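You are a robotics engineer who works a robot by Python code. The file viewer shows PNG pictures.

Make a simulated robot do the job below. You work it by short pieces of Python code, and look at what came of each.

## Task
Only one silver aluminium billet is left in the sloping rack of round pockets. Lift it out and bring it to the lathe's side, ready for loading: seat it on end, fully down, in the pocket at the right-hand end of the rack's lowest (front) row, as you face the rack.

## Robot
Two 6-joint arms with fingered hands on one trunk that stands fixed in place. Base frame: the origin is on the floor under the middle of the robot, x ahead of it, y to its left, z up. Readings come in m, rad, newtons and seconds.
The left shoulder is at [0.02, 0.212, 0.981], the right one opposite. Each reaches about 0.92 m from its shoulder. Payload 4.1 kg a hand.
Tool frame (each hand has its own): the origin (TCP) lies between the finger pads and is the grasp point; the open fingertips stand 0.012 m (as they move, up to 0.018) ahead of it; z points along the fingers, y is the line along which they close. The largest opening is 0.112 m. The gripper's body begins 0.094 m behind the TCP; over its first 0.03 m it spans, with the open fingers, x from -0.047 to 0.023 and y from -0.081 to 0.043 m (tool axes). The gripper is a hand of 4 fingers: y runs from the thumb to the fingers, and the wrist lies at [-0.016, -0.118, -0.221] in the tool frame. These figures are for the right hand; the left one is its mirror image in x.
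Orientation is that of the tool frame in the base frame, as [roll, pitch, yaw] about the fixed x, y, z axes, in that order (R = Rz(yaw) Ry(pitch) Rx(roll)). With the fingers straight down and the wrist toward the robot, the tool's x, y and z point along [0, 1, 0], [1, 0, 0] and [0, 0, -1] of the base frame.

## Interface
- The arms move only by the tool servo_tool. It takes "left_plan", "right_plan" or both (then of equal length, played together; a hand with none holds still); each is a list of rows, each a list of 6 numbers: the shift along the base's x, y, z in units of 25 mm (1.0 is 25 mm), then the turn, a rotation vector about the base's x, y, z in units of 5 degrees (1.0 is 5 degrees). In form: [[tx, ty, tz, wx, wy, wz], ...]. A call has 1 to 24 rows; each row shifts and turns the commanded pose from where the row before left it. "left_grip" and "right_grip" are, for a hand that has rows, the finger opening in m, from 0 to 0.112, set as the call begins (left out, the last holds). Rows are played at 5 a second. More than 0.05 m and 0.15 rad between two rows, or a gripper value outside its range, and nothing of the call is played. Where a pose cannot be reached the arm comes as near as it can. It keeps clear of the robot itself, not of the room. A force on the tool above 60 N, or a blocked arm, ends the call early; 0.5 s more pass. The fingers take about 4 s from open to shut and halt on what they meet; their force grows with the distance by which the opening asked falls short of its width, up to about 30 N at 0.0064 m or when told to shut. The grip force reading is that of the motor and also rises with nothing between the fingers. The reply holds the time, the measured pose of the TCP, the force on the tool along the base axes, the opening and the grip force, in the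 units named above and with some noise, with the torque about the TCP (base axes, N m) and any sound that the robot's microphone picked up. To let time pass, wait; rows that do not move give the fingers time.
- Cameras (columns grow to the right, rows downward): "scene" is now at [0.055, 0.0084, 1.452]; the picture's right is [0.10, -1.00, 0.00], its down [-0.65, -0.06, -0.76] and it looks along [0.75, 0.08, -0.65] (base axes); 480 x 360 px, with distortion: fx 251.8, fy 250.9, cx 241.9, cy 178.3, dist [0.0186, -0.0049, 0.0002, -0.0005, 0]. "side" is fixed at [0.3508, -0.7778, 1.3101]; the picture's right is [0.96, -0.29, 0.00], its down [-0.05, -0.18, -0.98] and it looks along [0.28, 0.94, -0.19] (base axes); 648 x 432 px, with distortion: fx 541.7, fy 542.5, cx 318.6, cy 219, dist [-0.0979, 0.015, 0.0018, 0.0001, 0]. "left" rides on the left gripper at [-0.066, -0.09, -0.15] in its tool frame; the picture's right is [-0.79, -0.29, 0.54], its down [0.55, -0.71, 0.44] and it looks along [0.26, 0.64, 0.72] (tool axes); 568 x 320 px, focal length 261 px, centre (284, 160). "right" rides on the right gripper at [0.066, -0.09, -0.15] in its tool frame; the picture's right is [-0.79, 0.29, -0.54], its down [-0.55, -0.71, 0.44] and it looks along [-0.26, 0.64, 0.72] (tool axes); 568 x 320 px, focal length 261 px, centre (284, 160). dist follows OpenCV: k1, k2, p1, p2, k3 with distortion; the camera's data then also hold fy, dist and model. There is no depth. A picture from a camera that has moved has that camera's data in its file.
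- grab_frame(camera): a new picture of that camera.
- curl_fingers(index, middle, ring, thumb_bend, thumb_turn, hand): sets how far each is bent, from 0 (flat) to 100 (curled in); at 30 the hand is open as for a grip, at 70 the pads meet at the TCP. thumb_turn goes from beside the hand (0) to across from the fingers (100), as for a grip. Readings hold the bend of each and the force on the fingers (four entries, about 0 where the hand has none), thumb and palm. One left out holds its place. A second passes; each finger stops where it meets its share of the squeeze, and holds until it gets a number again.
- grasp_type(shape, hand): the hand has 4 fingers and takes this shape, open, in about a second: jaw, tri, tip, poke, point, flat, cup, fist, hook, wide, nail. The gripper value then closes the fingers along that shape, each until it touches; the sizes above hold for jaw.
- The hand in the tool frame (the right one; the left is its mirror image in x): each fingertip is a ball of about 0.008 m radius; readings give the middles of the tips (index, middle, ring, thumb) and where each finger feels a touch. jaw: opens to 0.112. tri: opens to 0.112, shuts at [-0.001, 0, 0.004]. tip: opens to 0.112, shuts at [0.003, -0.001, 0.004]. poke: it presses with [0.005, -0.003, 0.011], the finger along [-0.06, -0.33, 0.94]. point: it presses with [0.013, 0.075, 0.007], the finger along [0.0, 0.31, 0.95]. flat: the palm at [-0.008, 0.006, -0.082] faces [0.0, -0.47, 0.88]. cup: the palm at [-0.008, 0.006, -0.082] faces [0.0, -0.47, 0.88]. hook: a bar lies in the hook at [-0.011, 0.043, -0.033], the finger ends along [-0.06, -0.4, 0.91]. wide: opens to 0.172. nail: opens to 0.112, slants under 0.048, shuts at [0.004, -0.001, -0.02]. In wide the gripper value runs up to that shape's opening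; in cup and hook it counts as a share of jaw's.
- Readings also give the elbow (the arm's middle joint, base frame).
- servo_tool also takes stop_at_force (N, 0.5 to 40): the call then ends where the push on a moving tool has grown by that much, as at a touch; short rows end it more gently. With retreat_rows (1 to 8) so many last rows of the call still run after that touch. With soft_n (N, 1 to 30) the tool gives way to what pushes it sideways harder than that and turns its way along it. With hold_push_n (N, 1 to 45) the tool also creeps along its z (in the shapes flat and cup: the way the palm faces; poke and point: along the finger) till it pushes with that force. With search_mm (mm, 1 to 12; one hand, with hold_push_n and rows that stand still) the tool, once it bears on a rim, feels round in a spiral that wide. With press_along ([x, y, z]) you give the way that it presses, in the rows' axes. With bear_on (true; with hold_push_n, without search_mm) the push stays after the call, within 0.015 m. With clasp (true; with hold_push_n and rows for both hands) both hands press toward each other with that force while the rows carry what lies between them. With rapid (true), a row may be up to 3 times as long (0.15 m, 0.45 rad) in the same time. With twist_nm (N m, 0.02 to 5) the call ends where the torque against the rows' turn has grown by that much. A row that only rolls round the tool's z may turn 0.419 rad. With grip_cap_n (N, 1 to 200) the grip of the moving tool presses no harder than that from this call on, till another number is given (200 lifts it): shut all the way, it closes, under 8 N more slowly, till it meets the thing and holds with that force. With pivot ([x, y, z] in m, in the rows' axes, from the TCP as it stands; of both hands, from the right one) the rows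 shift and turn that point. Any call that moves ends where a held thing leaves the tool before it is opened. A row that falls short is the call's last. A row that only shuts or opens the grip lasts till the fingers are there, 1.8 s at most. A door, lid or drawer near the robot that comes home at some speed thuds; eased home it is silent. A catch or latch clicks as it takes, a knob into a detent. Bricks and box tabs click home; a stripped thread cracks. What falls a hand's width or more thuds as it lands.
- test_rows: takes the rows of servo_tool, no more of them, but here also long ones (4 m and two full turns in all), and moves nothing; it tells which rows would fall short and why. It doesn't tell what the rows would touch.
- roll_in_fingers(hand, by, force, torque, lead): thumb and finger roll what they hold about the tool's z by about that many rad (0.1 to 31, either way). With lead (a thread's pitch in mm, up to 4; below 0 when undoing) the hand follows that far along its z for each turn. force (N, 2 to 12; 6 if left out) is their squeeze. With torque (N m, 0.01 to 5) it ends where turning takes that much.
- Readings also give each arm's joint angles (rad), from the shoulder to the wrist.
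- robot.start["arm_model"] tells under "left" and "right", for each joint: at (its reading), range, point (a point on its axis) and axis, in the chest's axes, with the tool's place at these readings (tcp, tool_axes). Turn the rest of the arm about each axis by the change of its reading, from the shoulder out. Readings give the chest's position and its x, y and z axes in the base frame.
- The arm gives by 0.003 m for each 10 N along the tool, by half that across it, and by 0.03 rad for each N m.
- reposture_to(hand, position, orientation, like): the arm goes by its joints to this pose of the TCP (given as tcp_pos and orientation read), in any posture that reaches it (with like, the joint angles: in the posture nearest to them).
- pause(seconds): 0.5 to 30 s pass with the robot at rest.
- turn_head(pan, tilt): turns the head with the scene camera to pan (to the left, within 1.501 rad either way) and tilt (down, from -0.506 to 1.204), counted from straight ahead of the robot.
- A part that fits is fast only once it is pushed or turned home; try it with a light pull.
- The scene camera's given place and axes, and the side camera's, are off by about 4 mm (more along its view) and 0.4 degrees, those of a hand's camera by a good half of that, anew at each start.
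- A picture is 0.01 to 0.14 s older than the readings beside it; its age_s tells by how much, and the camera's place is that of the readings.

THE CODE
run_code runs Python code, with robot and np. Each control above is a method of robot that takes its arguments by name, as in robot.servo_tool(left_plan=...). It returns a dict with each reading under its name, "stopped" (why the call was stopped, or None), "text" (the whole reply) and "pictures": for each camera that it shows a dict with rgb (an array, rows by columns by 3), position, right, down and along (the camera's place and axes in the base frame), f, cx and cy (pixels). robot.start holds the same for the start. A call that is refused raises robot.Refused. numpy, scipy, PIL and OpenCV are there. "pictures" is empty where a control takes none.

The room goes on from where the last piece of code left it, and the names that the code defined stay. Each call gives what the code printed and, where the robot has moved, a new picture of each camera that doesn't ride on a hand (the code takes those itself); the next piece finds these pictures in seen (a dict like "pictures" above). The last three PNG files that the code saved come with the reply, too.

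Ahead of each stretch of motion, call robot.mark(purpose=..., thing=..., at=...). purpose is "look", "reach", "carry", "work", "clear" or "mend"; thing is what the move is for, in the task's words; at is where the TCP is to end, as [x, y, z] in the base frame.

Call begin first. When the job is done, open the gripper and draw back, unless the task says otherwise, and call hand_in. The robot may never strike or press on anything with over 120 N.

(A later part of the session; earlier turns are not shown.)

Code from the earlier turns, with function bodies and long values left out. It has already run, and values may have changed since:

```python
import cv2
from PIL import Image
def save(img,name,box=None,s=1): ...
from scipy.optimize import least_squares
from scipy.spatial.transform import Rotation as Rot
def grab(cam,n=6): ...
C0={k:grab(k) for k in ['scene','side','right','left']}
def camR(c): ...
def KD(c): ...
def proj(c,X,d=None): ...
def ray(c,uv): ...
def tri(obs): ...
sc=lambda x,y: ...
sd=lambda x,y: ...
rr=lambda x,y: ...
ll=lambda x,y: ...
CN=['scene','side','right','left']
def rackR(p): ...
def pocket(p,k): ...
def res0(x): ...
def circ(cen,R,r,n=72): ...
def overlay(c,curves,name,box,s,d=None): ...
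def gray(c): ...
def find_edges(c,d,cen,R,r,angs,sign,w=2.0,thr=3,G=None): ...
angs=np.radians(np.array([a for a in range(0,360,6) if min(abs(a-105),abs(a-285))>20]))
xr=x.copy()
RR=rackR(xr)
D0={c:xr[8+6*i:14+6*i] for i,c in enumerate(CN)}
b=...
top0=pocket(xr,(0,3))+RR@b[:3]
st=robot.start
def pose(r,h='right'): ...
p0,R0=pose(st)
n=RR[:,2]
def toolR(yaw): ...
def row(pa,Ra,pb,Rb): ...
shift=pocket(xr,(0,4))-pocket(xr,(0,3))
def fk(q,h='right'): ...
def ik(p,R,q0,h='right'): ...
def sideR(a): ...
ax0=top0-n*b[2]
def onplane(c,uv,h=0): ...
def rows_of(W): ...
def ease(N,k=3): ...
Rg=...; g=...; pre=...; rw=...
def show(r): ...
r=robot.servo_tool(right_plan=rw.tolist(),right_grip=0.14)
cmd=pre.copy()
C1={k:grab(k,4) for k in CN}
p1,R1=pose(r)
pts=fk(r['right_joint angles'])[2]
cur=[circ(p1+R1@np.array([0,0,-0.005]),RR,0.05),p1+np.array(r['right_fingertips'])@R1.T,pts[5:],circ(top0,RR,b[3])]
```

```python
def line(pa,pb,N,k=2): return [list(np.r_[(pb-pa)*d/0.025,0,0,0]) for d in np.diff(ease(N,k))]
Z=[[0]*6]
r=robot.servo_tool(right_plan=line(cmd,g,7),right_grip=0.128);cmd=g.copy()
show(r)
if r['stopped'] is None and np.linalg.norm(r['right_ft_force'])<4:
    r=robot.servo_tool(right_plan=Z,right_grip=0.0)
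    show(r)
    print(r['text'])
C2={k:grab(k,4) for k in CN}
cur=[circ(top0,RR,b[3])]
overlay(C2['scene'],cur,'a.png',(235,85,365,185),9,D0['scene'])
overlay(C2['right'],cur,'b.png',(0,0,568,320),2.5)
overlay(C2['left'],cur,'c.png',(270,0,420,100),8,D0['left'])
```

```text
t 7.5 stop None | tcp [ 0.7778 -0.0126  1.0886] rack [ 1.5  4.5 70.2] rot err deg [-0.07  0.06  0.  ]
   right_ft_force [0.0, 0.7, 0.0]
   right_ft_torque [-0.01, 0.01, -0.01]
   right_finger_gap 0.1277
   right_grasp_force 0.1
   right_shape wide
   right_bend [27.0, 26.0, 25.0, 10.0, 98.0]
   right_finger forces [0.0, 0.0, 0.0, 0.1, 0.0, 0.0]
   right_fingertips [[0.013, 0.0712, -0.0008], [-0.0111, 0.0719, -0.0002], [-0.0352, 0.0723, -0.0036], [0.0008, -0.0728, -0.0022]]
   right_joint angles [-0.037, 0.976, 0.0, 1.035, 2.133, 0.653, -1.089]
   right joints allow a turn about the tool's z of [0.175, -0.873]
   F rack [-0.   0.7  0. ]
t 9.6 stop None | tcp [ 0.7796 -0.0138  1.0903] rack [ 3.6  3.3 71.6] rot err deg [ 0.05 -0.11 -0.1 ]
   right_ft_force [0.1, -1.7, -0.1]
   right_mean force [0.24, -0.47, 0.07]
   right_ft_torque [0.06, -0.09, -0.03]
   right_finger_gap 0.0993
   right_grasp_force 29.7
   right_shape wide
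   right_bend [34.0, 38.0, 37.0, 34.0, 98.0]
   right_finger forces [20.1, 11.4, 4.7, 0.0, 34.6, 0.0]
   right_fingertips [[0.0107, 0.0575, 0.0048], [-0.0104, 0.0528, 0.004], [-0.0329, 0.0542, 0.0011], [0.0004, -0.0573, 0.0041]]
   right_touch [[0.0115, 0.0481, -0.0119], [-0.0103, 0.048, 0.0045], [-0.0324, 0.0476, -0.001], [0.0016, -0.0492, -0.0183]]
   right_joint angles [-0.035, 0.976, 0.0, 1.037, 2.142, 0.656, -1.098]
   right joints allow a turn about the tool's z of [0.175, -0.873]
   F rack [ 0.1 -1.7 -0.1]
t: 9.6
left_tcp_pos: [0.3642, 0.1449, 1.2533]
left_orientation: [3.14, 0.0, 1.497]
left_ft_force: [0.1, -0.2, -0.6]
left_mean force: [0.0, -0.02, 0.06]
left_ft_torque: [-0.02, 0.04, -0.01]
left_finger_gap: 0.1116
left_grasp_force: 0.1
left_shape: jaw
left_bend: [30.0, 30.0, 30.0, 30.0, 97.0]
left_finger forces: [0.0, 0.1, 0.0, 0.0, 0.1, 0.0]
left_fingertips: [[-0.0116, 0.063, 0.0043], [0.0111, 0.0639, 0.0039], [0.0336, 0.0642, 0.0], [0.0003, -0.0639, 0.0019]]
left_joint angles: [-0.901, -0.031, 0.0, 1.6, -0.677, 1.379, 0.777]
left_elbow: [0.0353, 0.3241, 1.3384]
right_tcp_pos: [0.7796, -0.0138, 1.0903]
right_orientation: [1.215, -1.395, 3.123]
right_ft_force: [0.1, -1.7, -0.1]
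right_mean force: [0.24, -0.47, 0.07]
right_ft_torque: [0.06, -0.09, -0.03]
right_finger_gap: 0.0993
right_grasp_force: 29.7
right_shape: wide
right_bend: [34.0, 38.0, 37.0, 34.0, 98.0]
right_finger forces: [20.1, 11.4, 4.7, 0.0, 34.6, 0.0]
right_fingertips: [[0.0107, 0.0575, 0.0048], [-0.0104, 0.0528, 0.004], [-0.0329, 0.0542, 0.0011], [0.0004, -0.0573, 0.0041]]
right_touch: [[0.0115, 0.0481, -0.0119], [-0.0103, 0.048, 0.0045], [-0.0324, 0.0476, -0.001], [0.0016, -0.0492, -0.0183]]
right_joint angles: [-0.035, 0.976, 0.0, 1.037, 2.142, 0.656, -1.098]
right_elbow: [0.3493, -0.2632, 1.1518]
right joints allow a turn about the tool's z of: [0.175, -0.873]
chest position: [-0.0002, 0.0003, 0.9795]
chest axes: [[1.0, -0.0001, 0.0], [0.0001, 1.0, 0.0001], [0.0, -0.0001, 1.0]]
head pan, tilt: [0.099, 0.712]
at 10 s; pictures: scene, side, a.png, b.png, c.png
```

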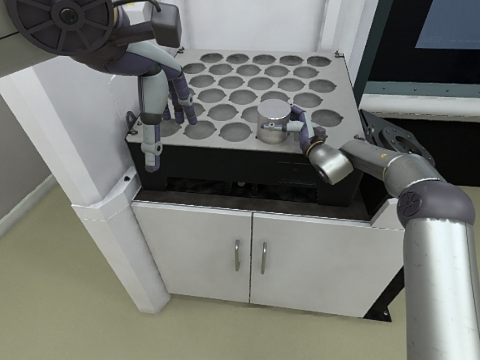

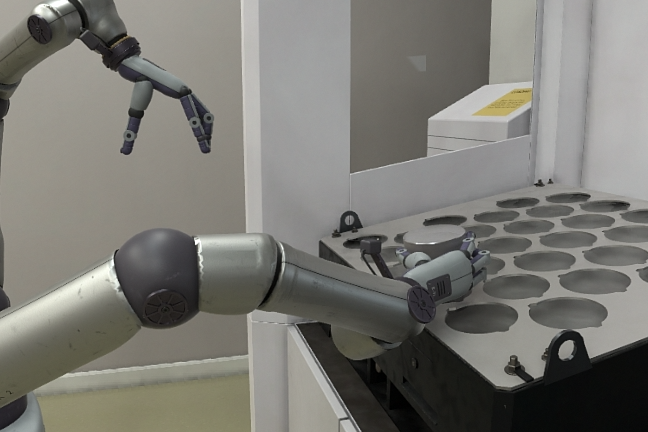

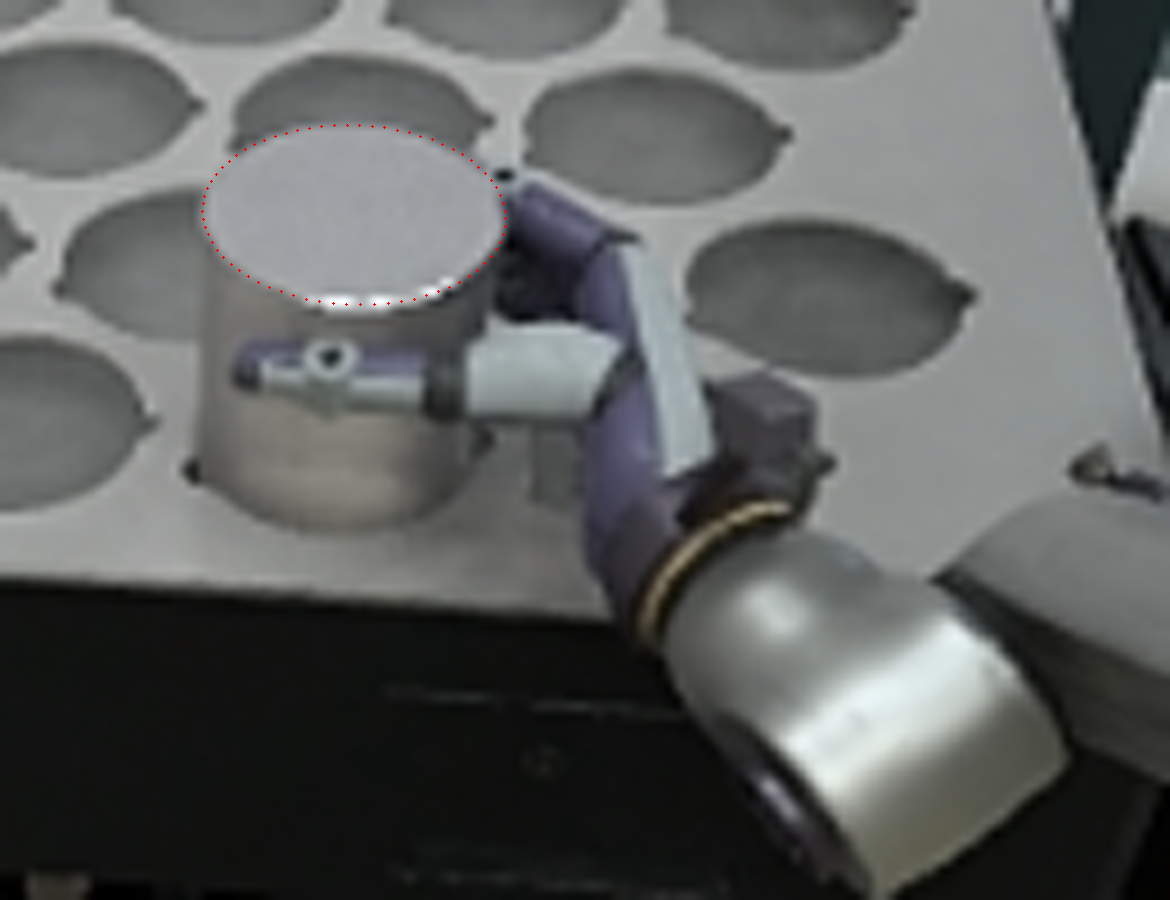

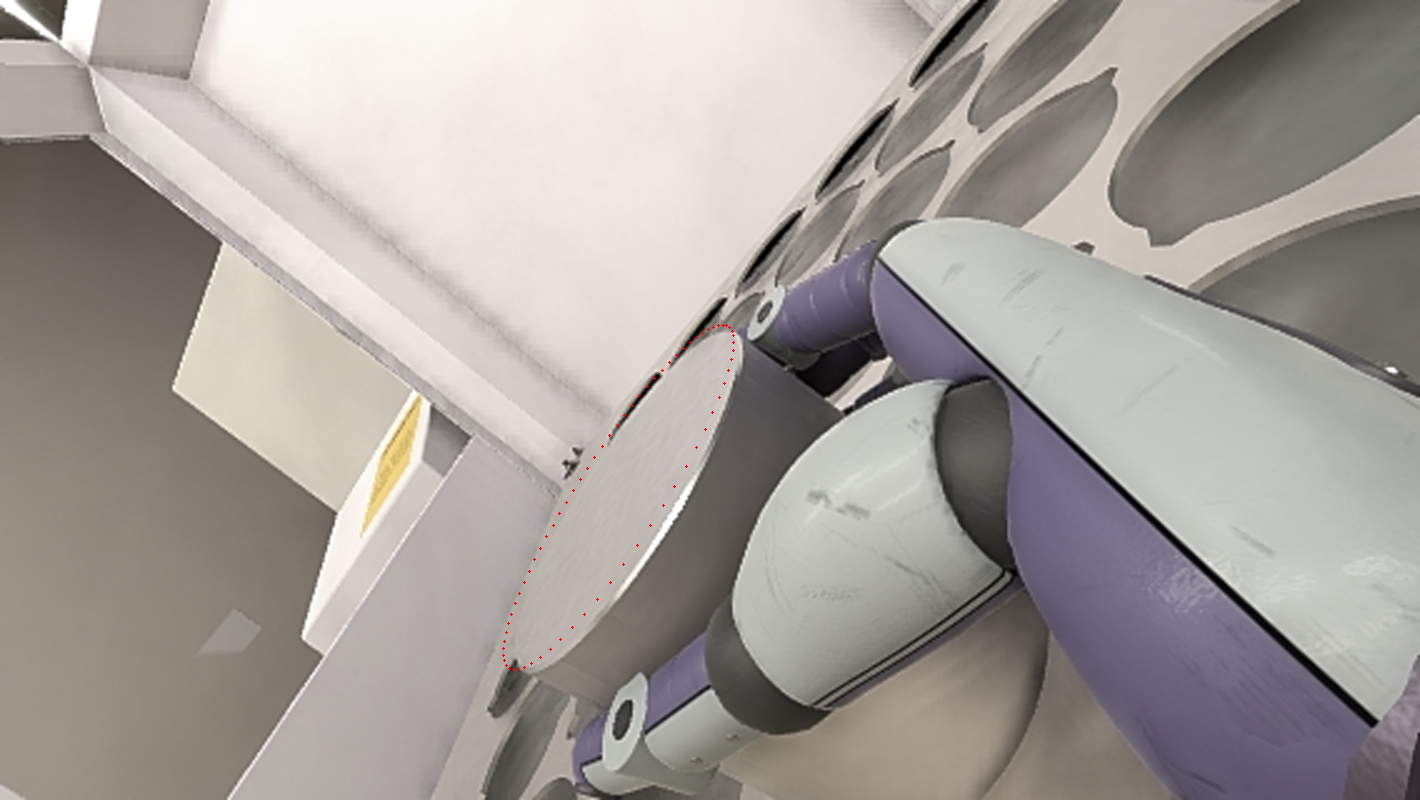

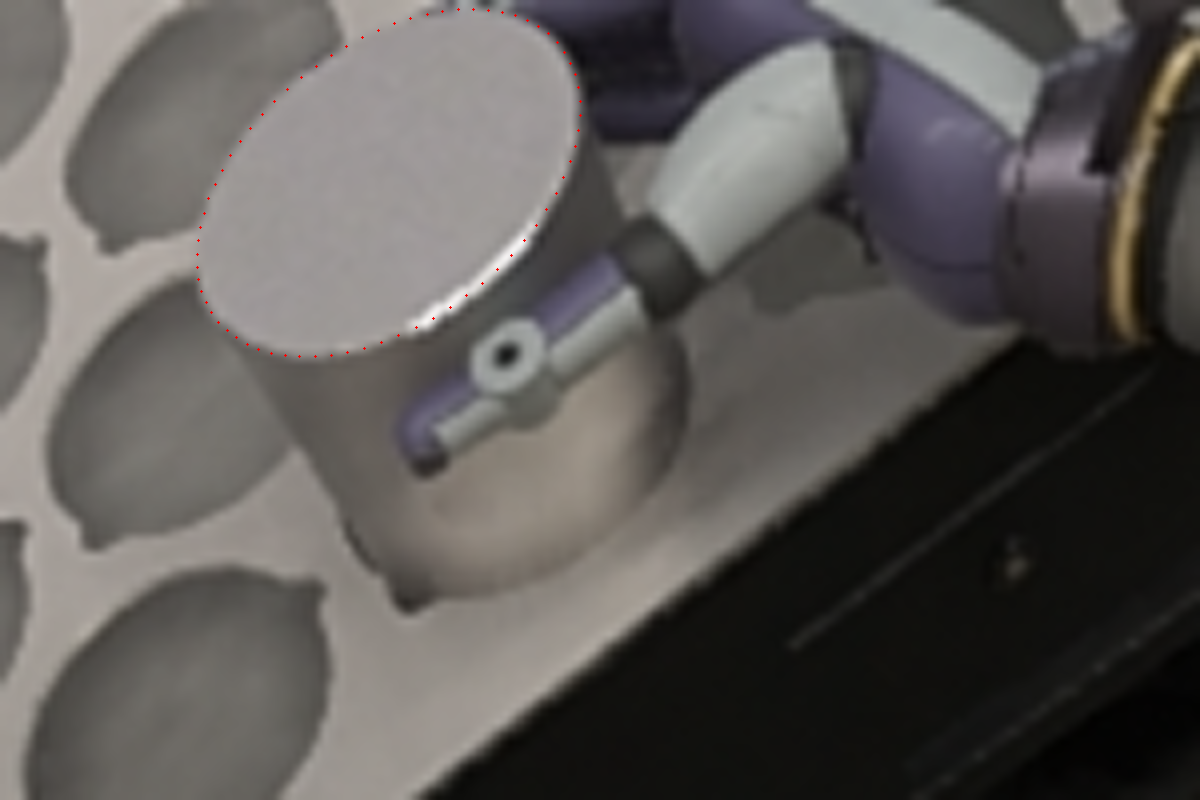

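```python
pG,RG=pose(r);rG=r
robot.mark(purpose='carry',thing='silver aluminium billet',at=(pG+shift).round(4).tolist())
r=robot.servo_tool(right_plan=line(cmd,cmd+n*0.02,5));cmd=cmd+n*0.02
show(r)
C3={k:grab(k,4) for k in CN}
p3,R3=pose(r)
def held(p,R,L=0.13): 
    M=R@RG.T;t=p+M@(top0-pG);return [circ(t,M@RR,0.05),circ(t-M@n*L,M@RR,0.05)]
cur=held(p3,R3)
overlay(C3['scene'],cur,'a.png',(235,75,365,175),9,D0['scene'])
overlay(C3['right'],cur,'b.png',(0,0,568,320),2.5)
overlay(C3['side'],cur,'c.png',(380,190,540,345),7,D0['side'])
```

```text
t 11.1 stop None | tcp [ 0.776  -0.0112  1.1017] rack [ 2.   5.8 83.4] rot err deg [0.38 0.46 0.22]
   right_ft_force [-0.4, 1.9, -25.4]
   right_ft_torque [0.36, 0.1, 0.04]
   right_finger_gap 0.1058
   right_grasp_force 29.9
   right_shape wide
   right_bend [36.0, 38.0, 37.0, 33.0, 100.0]
   right_finger forces [16.3, 11.2, 4.2, 0.0, 36.1, 0.0]
   right_fingertips [[0.0103, 0.0555, 0.005], [-0.011, 0.0531, 0.0052], [-0.0336, 0.055, 0.001], [-0.0112, -0.0574, 0.0019]]
   right_touch [[0.011, 0.0464, -0.0106], [-0.0109, 0.0485, 0.0037], [-0.0334, 0.0488, 0.0006], [-0.0065, -0.0485, -0.0186]]
   right_joint angles [-0.047, 0.951, 0.0, 1.04, 2.122, 0.63, -1.059]
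   right joints allow a turn about the tool's z of [0.175, -1.047]
   F rack [ -4.8   1.9 -24.9]
at 11 s; pictures: scene, side, a.png, b.png, c.png
```

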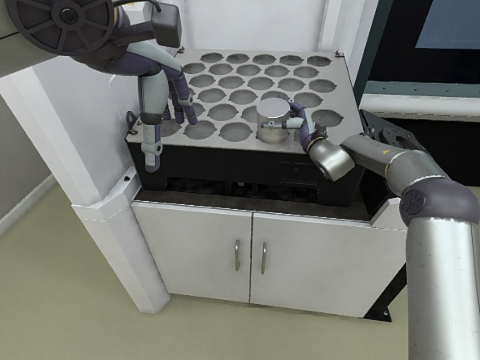

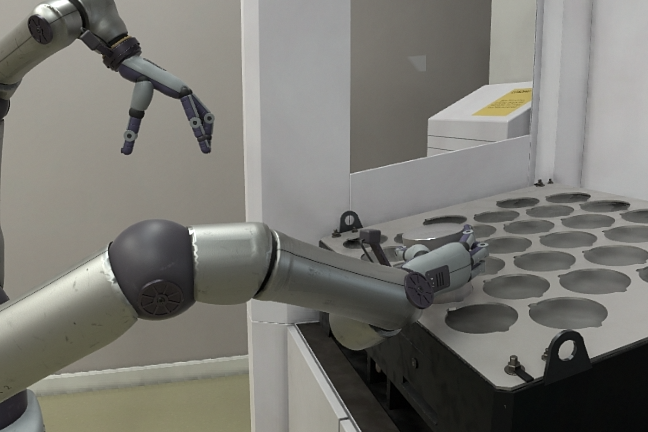

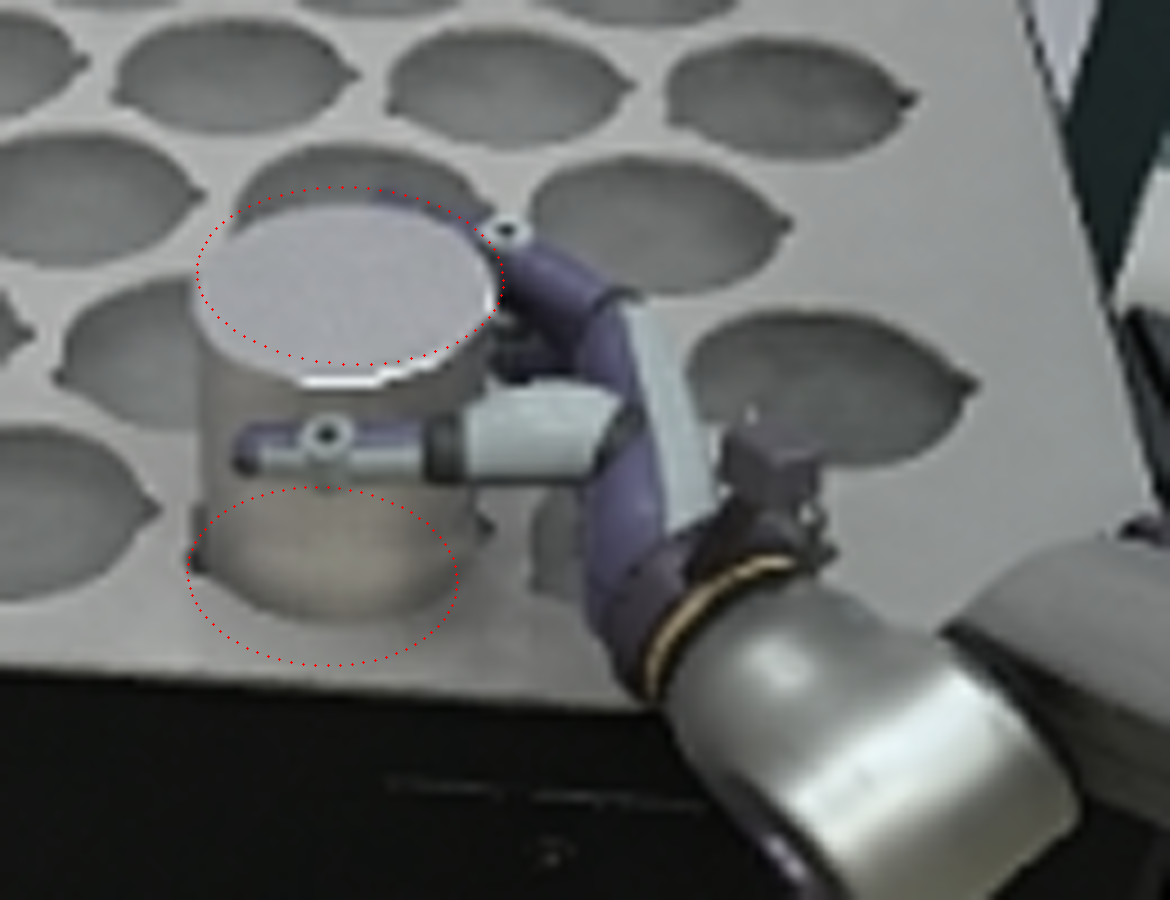

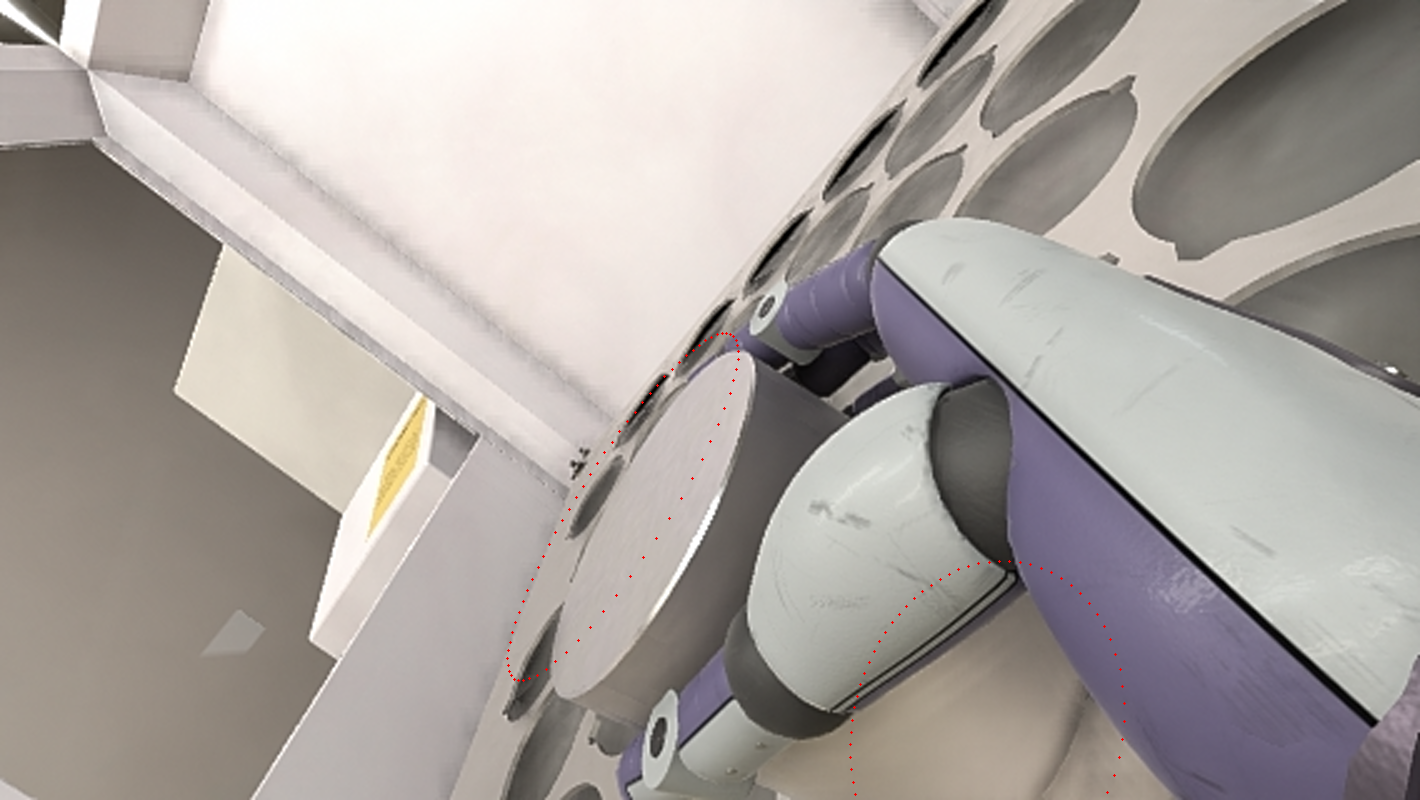

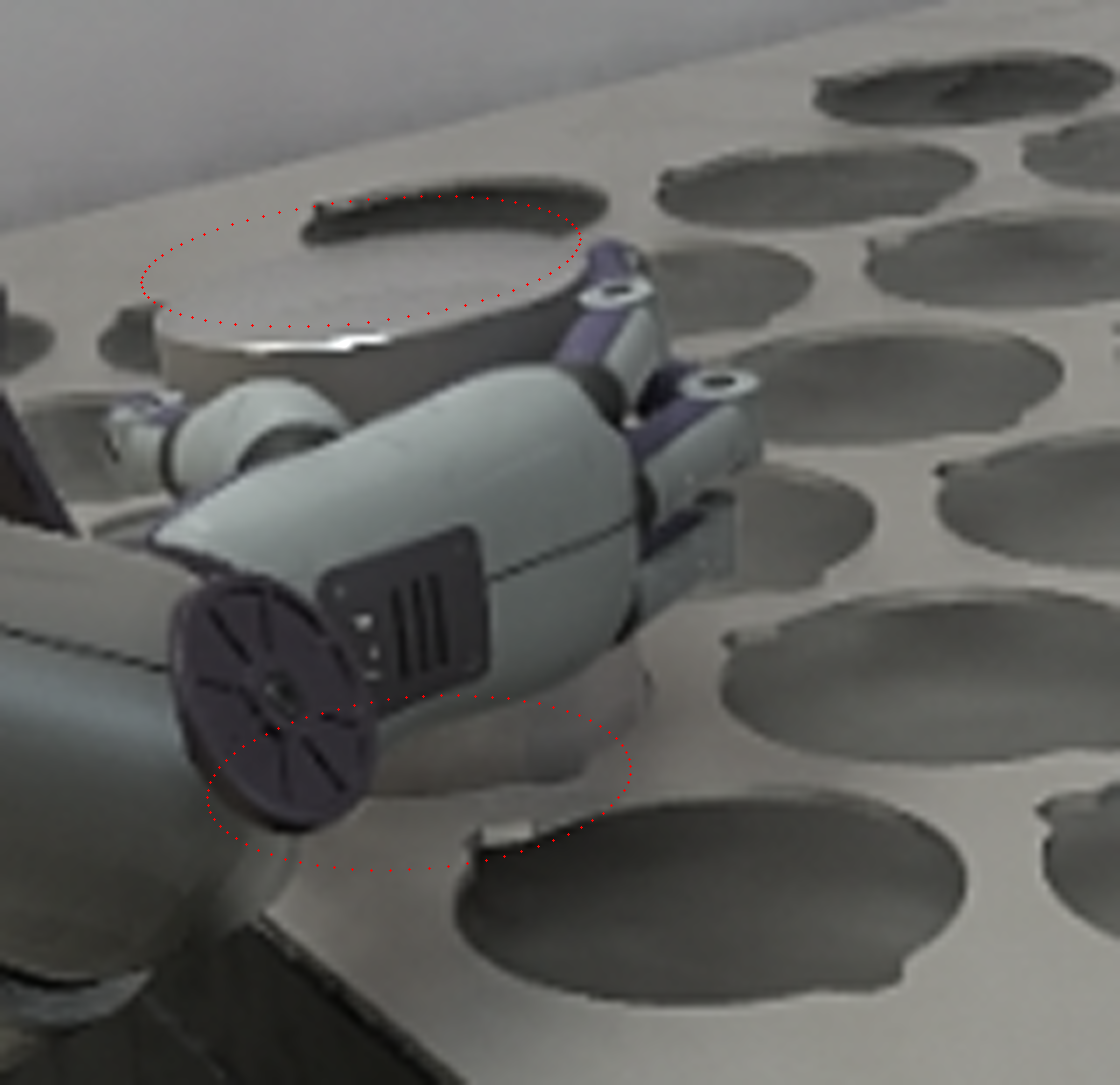

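```python
# calibrate the right hand camera on pockets + billet top (known pose) in C1, C2
def camfix(c,e):
    R=camR(c);c=dict(c);R2=Rot.from_rotvec(e[3:]).as_matrix()@R
    c['position']=c['position']+R.T@e[:3];c['right'],c['down'],c['along']=R2;return c
eh=np.zeros(6)
T=[(C1['right'],top0,b[3],0,np.radians(np.arange(0,360,5))),(C2['right'],top0,b[3],0,np.radians(np.arange(0,360,5))),
   (C2['right'],pocket(xr,(2,4)),xr[32],1,angs),(C2['right'],pocket(xr,(3,3)),xr[32],1,angs),(C1['right'],pocket(xr,(3,4)),xr[32],1,angs),(C3['right'],pocket(xr,(2,4)),xr[32],1,angs),(C2['right'],pocket(xr,(1,4)),xr[32],1,angs),
   (C0['right'],pocket(xr,(0,4)),xr[32],1,angs),(C0['right'],pocket(xr,(1,4)),xr[32],1,angs)]
for it,w in enumerate((6,4,3,2.5)):
    EE=[find_edges(camfix(c,eh),None,cen,RR,rad,an,sg,w=w) for c,cen,rad,sg,an in T]
    def f(e):
        o=[e[:3]/.003,e[3:]/.005]
        for (c,cen,rad,sg,an),E_ in zip(T,EE):
            if len(E_)==0: continue
            X=cen+rad*(np.outer(np.cos(E_[:,0]),RR[:,0])+np.outer(np.sin(E_[:,0]),RR[:,1]))
            o.append(((proj(camfix(c,e),X)-E_[:,1:3])*E_[:,3:5]).sum(1)/.6)
        return np.concatenate(o)
    s=least_squares(f,eh,loss='soft_l1',x_scale=.01);eh=s.x;print(eh.round(4),np.std(s.fun)*.6)
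def cams(C): return {k:((camfix(C[k],eh),None) if k=='right' else (C[k],D0[k])) for k in CN}
def bpose(v): return ax0+RR@v[:3],RR@Rot.from_rotvec([v[3],v[4],0]).as_matrix()
def fit_top(C,v,ws=(5,4,3,2,2),use=CN):
    cs=cams(C);G={k:gray(C[k]) for k in use};v=np.array(v,float)
    for w in ws:
        cen,Rb=bpose(v)
        EE={k:find_edges(*cs[k],cen,Rb,b[3],np.radians(np.arange(0,360,4)),0 if k=='right' else -1,w=w*(1.5 if k=='right' else 0.7),G=G[k]) for k in use}
        def f(v):
            cen,Rb=bpose(v);o=[]
            for k,E_ in EE.items():
                if len(E_)==0: continue
                X=cen+b[3]*(np.outer(np.cos(E_[:,0]),Rb[:,0])+np.outer(np.sin(E_[:,0]),Rb[:,1]))
                o.append(((proj(cs[k][0],X,cs[k][1])-E_[:,1:3])*E_[:,3:5]).sum(1)/.4)
            return np.concatenate(o)
        s=least_squares(f,v,loss='cauchy',x_scale=.01);v=s.x
    print('top (rack mm)',(v[:3]*1000).round(1),'tilt deg',np.degrees(v[3:]).round(2),'res',np.median(np.abs(s.fun))*.4)
    return v
def quad(C,cur,name,cen):
    cs=cams(C);ims=[]
    for k,h in (('scene',45),('side',85),('left',60),('right',150)):
        u=proj(cs[k][0],cen,cs[k][1])[0];H,Wd=C[k]['rgb'].shape[:2]
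        x0=int(np.clip(u[0]-h,0,Wd-2*h));y0=int(np.clip(u[1]-h,0,H-2*h))
        ims.append(cv2.resize(overlay(cs[k][0],cur,None,(x0,y0,x0+2*h,y0+2*h),700/(2*h),cs[k][1]),(700,700)))
    Image.fromarray(np.vstack([np.hstack(ims[:2]),np.hstack(ims[2:])])).save(name)
v2=fit_top(C2,[0,0,0.0995,0,0])
v3=fit_top(C3,[0,0.003,0.102,-0.03,-0.06])
cen,Rb=bpose(v3);quad(C3,[circ(cen,Rb,b[3]),circ(cen-Rb[:,2]*.1,Rb,.05)],'a.png',cen-n*.05)
```

```text
[-0.0037 -0.0016  0.0014  0.0048 -0.0145  0.0017] 1.6303179716068465
[-0.0042 -0.002   0.0015  0.0056 -0.0156  0.0011] 1.0721632434249404
[-0.0041 -0.0022  0.0011  0.006  -0.015   0.0003] 0.7715538316614103
[-0.004  -0.0022  0.0012  0.006  -0.0146 -0.0003] 0.676014302520543
top (rack mm) [-0.6  0.2 99.9] tilt deg [ 1.03 -0.24] res 0.25440006918885694
top (rack mm) [  0.    4.1 103.7] tilt deg [-3.77  0.09] res 0.29275896152909386
at 11 s; pictures: a.png
```

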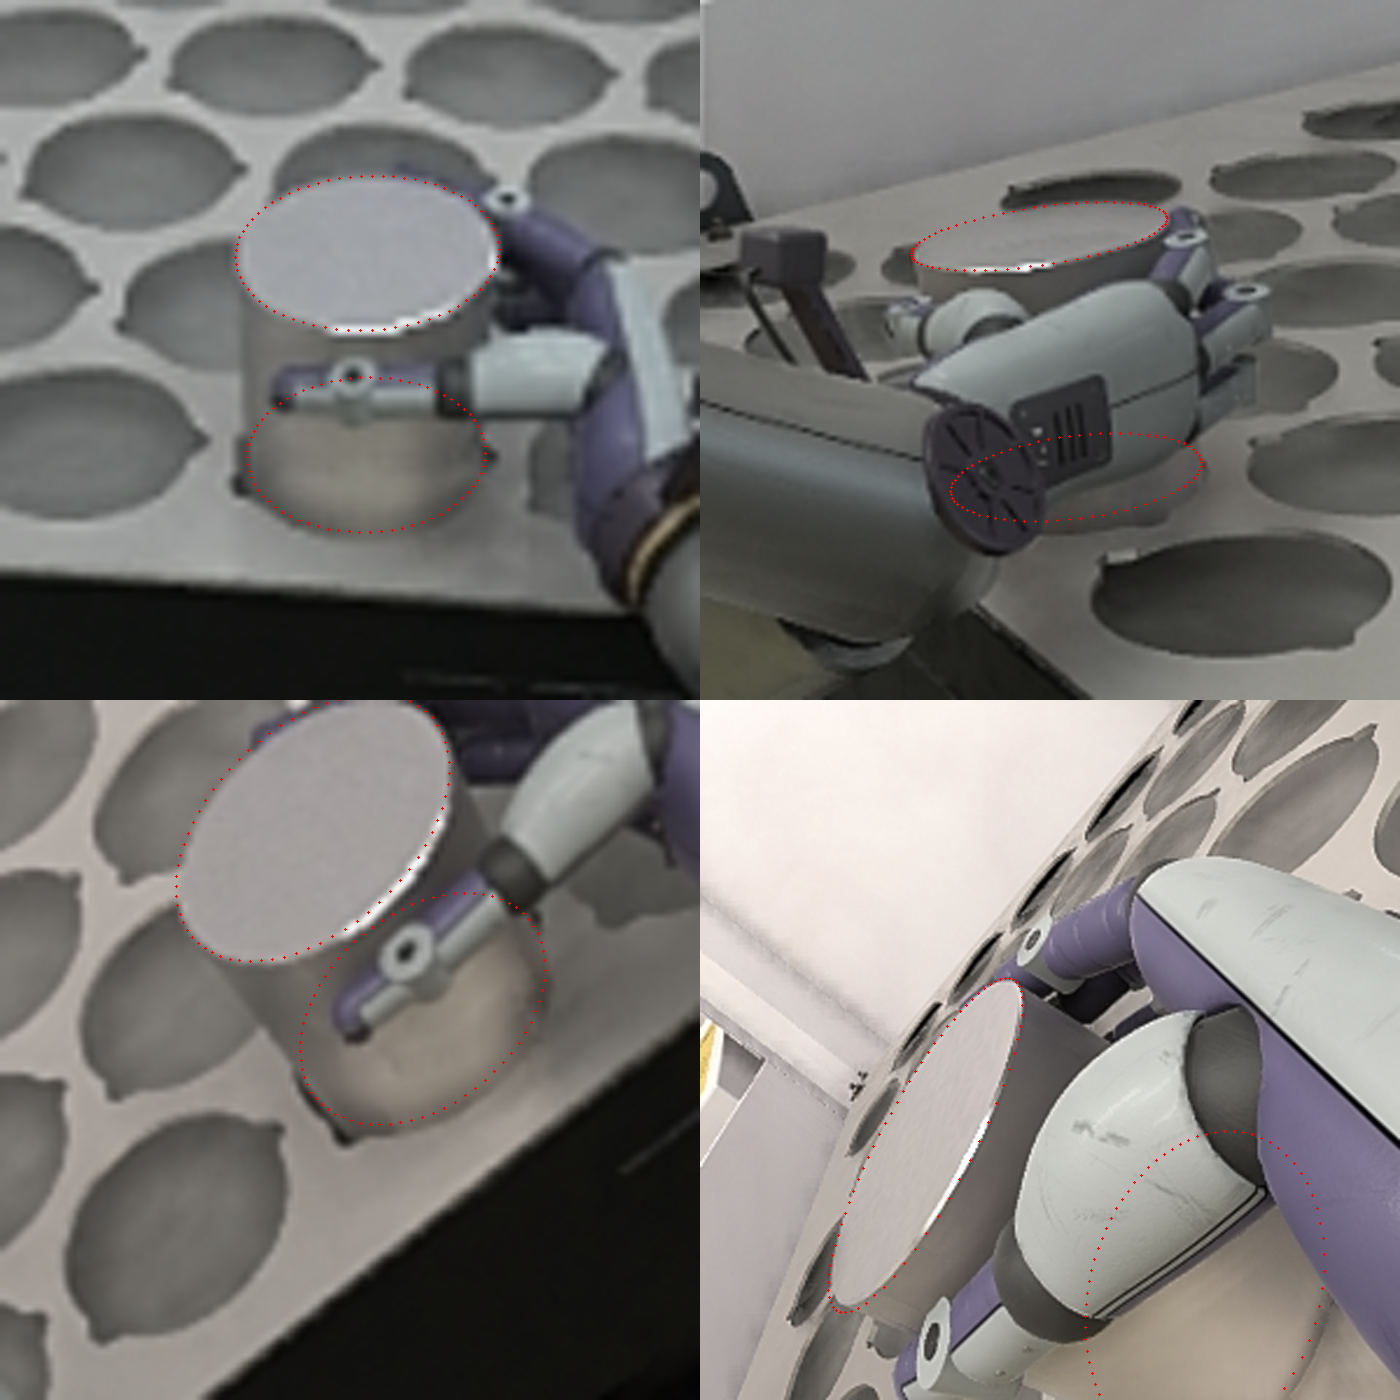

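```python
r=robot.servo_tool(right_plan=line(cmd,cmd+n*0.007,3)+Z*2);cmd=cmd+n*0.007
show(r)
C4={k:grab(k,4) for k in CN}
v4=fit_top(C4,v3+[0,0,0.004,0,0])
cen,Rb=bpose(v4);quad(C4,[circ(cen,Rb,b[3]),circ(cen-Rb[:,2]*.1,Rb,.05)],'a.png',cen-n*.05)
```

```text
t 12.3 stop None | tcp [ 0.7748 -0.011   1.1129] rack [ 2.8  6.  94.7] rot err deg [0.25 0.52 0.16]
   right_ft_force [1.4, 2.6, -24.3]
   right_mean force [1.04, 2.81, -24.29]
   right_ft_torque [0.31, 0.06, 0.06]
   right_finger_gap 0.1059
   right_grasp_force 30.2
   right_shape wide
   right_bend [36.0, 37.0, 36.0, 33.0, 100.0]
   right_finger forces [16.3, 11.4, 3.6, 0.1, 35.2, 0.1]
   right_fingertips [[0.0103, 0.0555, 0.005], [-0.011, 0.0531, 0.0052], [-0.0328, 0.0554, -0.0002], [-0.0117, -0.0572, 0.0025]]
   right_touch [[0.0103, 0.0467, -0.0107], [-0.0113, 0.0482, 0.0045], [-0.0328, 0.0501, -0.0004], [-0.0077, -0.0488, -0.019]]
   right_joint angles [-0.056, 0.932, 0.0, 1.042, 2.112, 0.618, -1.042]
   right joints allow a turn about the tool's z of [0.175, -1.047]
   F rack [ -2.9   2.6 -24.2]
top (rack mm) [ -0.    4.9 113.5] tilt deg [-3.96  0.24] res 0.28283623541581526
at 12 s; pictures: scene, side, a.png
```

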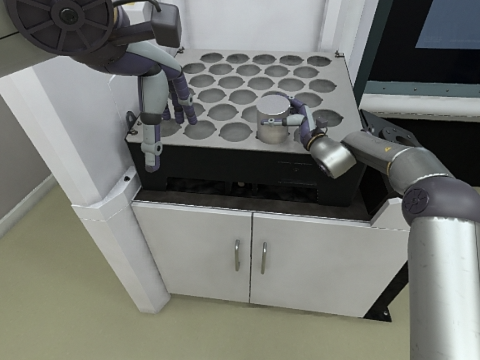

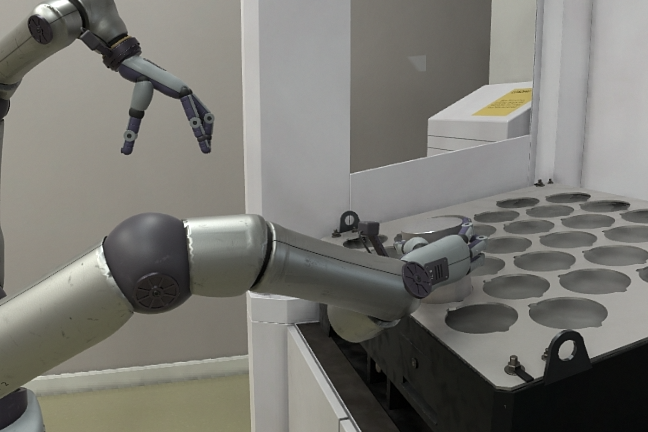

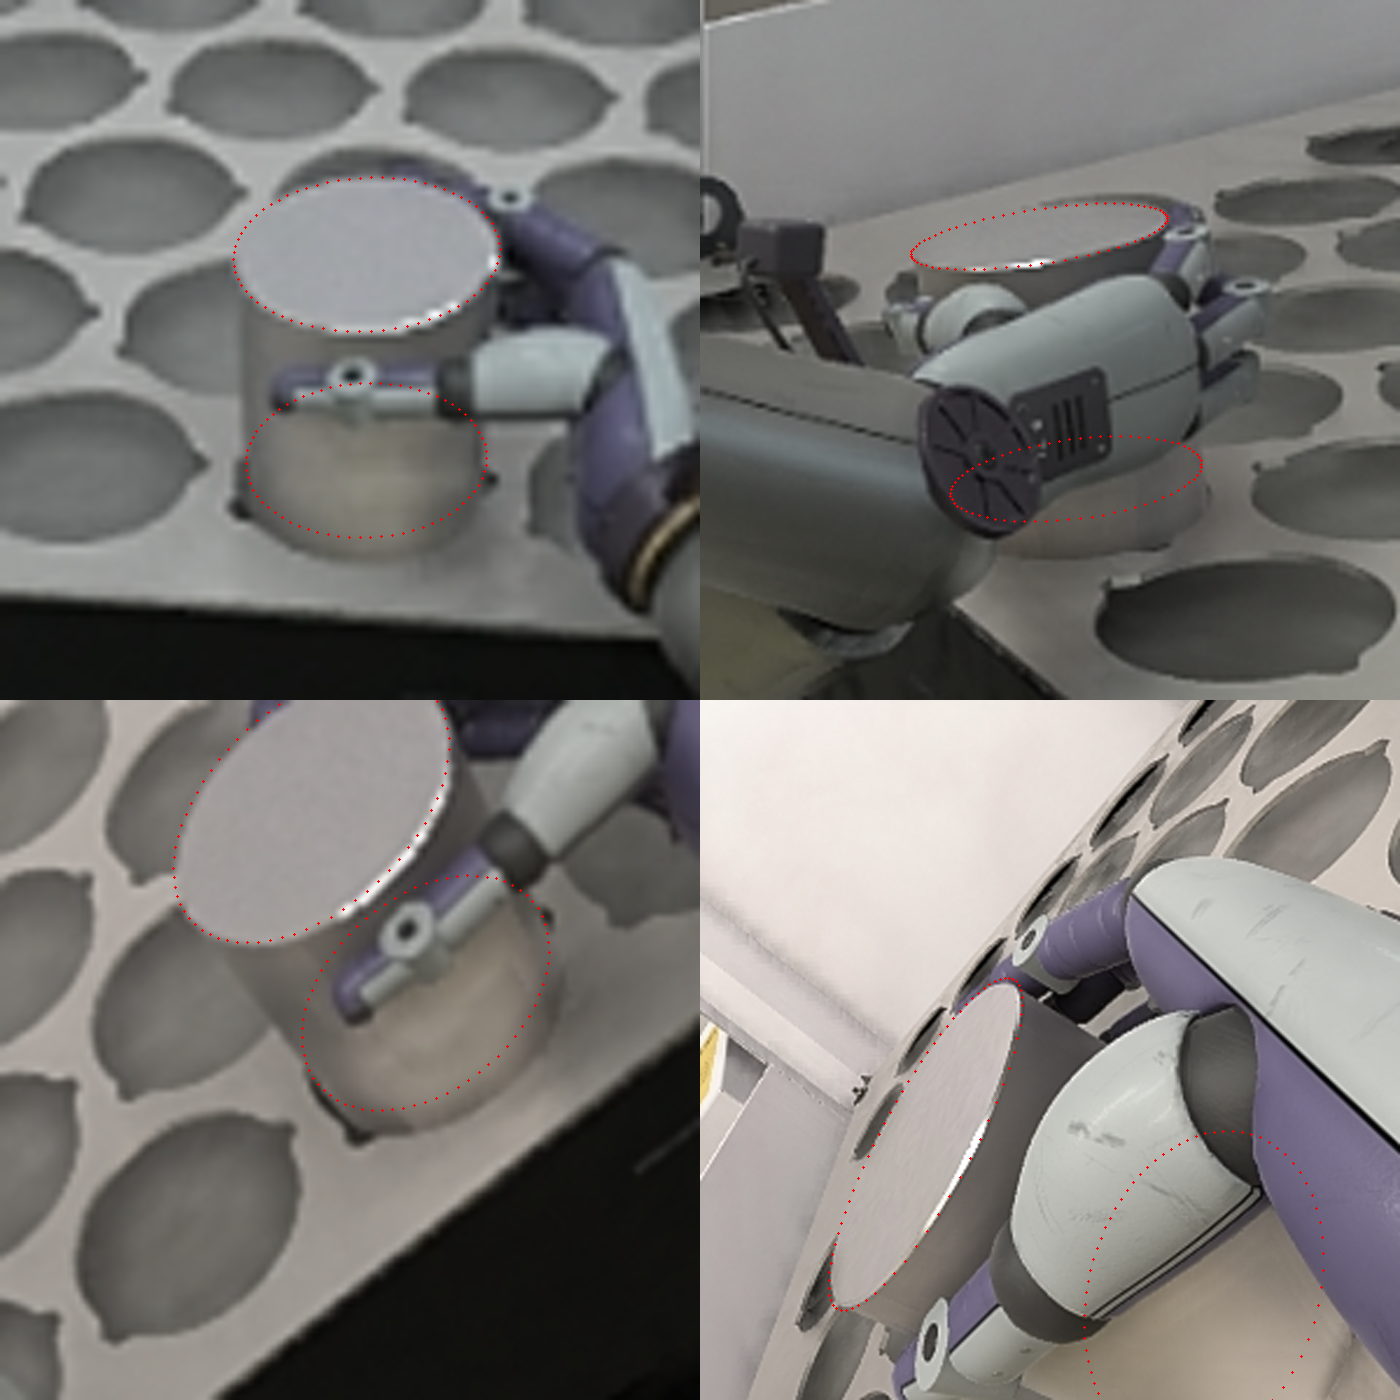

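```python
r4=r
def rel_top(C,v,r):
    p,R=pose(r);cen,Rb=bpose(v);return ((cen-p)@R*1000).round(1),np.degrees(Rb[:,2]@R).round(1)[1:]
print(rel_top(C2,v2,rG),rel_top(C4,v4,r4))
cen,Rb=bpose(v3);print(((cen-p3)@R3*1000).round(1),np.degrees(Rb[:,2]@R3).round(1)[1:])
ims=[cv2.resize(np.clip(C['right']['rgb'],0,255).astype(np.uint8)[105:320,190:340],None,fx=4,fy=4,interpolation=cv2.INTER_CUBIC) for C in (C3,C4)]
g3,g4=[i.mean(2).astype(np.uint8) for i in ims]
Image.fromarray(np.hstack(ims+[np.dstack([g3,g4,g4])])).save('a.png')
print([C['right']['age_s'] for C in (C2,C3,C4)],C3['right']['position']-p3,C4['right']['position']-pose(r4)[0])
print(r4['text'][-900:])
```

```text
(array([28.3, -2.9, -4.4]), array([ 0.2, -1. ])) (array([18.8, -2.4, -1.9]), array([-1.7,  3.9]))
[20.2 -1.5 -2.2] [-1.8  3.8]
[0.033, 0.027, 0.022] [-0.1457 -0.1084  0.042 ] [-0.1471 -0.1073  0.0414]
1.1129]
right_orientation: [1.195, -1.406, -3.136]
right_ft_force: [1.4, 2.6, -24.3]
right_mean force: [1.04, 2.81, -24.29]
right_ft_torque: [0.31, 0.06, 0.06]
right_finger_gap: 0.1059
right_grasp_force: 30.2
right_shape: wide
right_bend: [36.0, 37.0, 36.0, 33.0, 100.0]
right_finger forces: [16.3, 11.4, 3.6, 0.1, 35.2, 0.1]
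right_fingertips: [[0.0103, 0.0555, 0.005], [-0.011, 0.0531, 0.0052], [-0.0328, 0.0554, -0.0002], [-0.0117, -0.0572, 0.0025]]
right_touch: [[0.0103, 0.0467, -0.0107], [-0.0113, 0.0482, 0.0045], [-0.0328, 0.0501, -0.0004], [-0.0077, -0.0488, -0.019]]
right_joint angles: [-0.056, 0.932, 0.0, 1.042, 2.112, 0.618, -1.042]
right_elbow: [0.3391, -0.2603, 1.1675]
right joints allow a turn about the tool's z of: [0.175, -1.047]
chest position: [0.0014, -0.0001, 0.9809]
chest axes: [[1.0, 0.0, -0.0006], [0.0, 1.0, -0.0001], [0.0006, 0.0001, 1.0]]
head pan, tilt: [0.099, 0.712]
at 12 s; pictures: a.png
```

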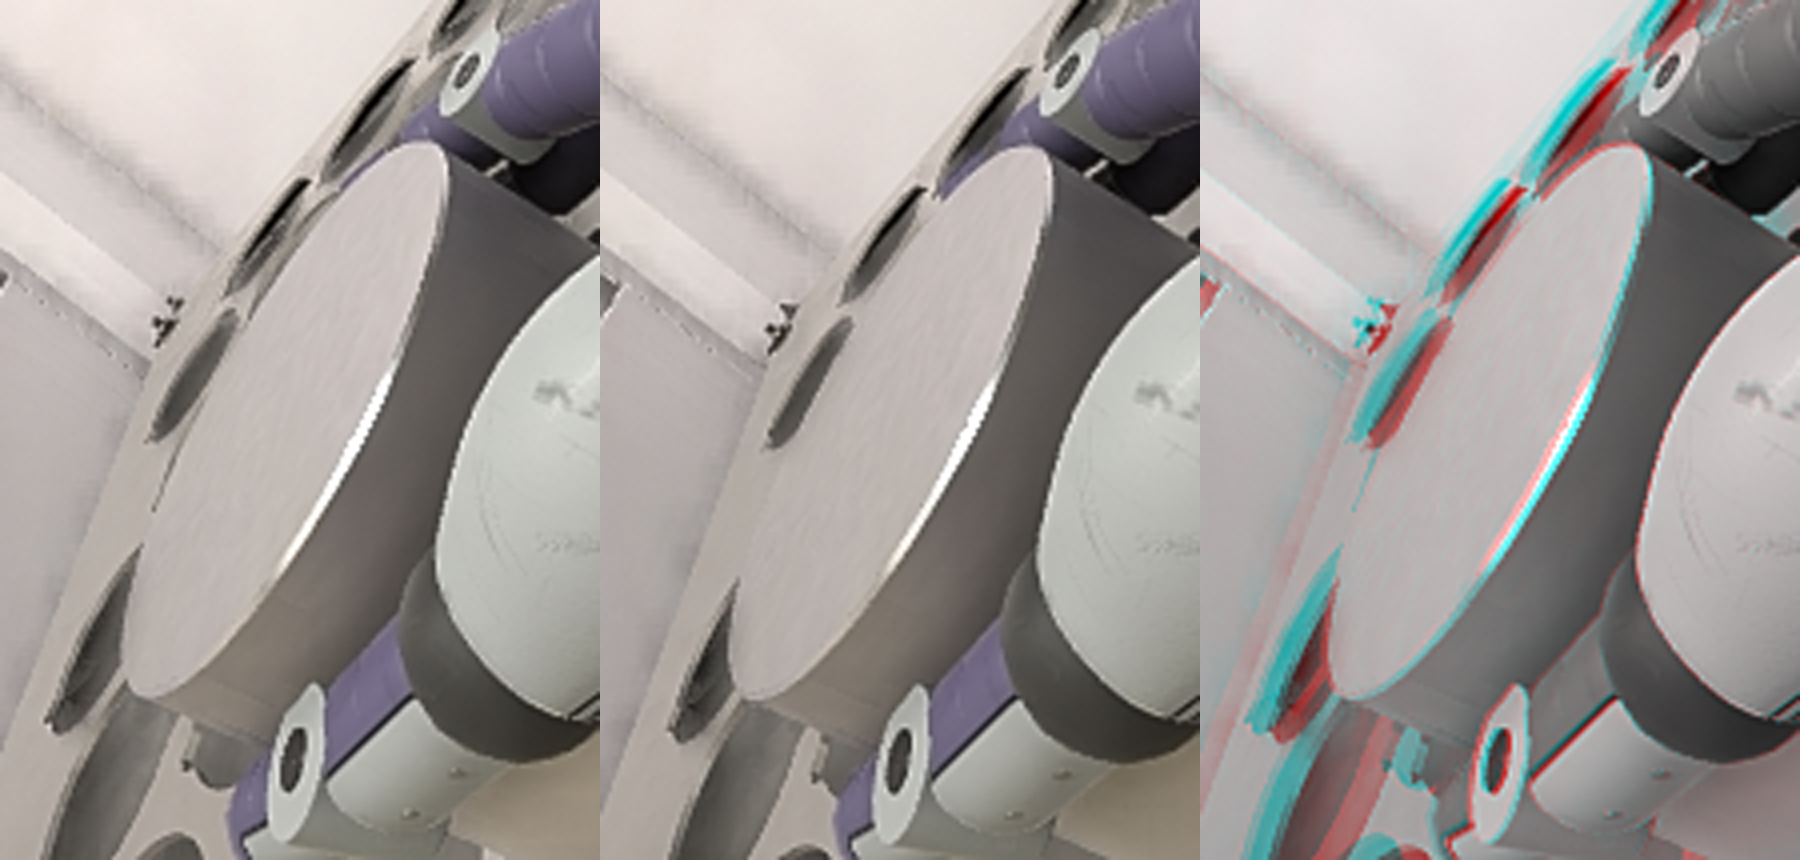

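```python
r=robot.pause(seconds=0.8);show(r)
C5={k:grab(k,4) for k in CN}
v5=fit_top(C5,v4);print(rel_top(C5,v5,r))
def diffimg(Ca,Cb,name):
    ims=[cv2.resize(np.clip(C['right']['rgb'],0,255).astype(np.uint8)[105:320,190:340],None,fx=4,fy=4,interpolation=cv2.INTER_CUBIC) for C in (Ca,Cb)]
    ga,gb=[i.mean(2).astype(np.uint8) for i in ims]
    Image.fromarray(np.hstack(ims+[np.dstack([ga,gb,gb])])).save(name)
diffimg(C4,C5,'a.png')
```

```text
t 13.1 stop None | tcp [ 0.7748 -0.011   1.1129] rack [ 2.8  6.  94.7] rot err deg [0.21 0.4  0.15]
   right_ft_force [1.1, 2.5, -23.6]
   right_mean force [0.73, 2.33, -24.31]
   right_ft_torque [0.31, 0.04, 0.06]
   right_finger_gap 0.1059
   right_grasp_force 30.2
   right_shape wide
   right_bend [36.0, 37.0, 36.0, 33.0, 100.0]
   right_finger forces [16.3, 11.5, 3.7, 0.0, 35.2, 0.0]
   right_fingertips [[0.0103, 0.0555, 0.005], [-0.011, 0.0531, 0.0052], [-0.0328, 0.0554, -0.0002], [-0.0117, -0.0572, 0.0025]]
   right_touch [[0.0106, 0.0474, -0.0108], [-0.0117, 0.0483, 0.0045], [-0.0332, 0.0503, 0.0004], [-0.0081, -0.048, -0.0187]]
   right_joint angles [-0.056, 0.932, 0.0, 1.042, 2.112, 0.618, -1.042]
   F rack [ -3.1   2.5 -23.4]
top (rack mm) [  0.1   5.  113.4] tilt deg [-3.99  0.25] res 0.3020216379602108
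(array([18.7, -2.3, -1.8]), array([-1.6,  3.9]))
at 13 s; pictures: scene, side, a.png
```

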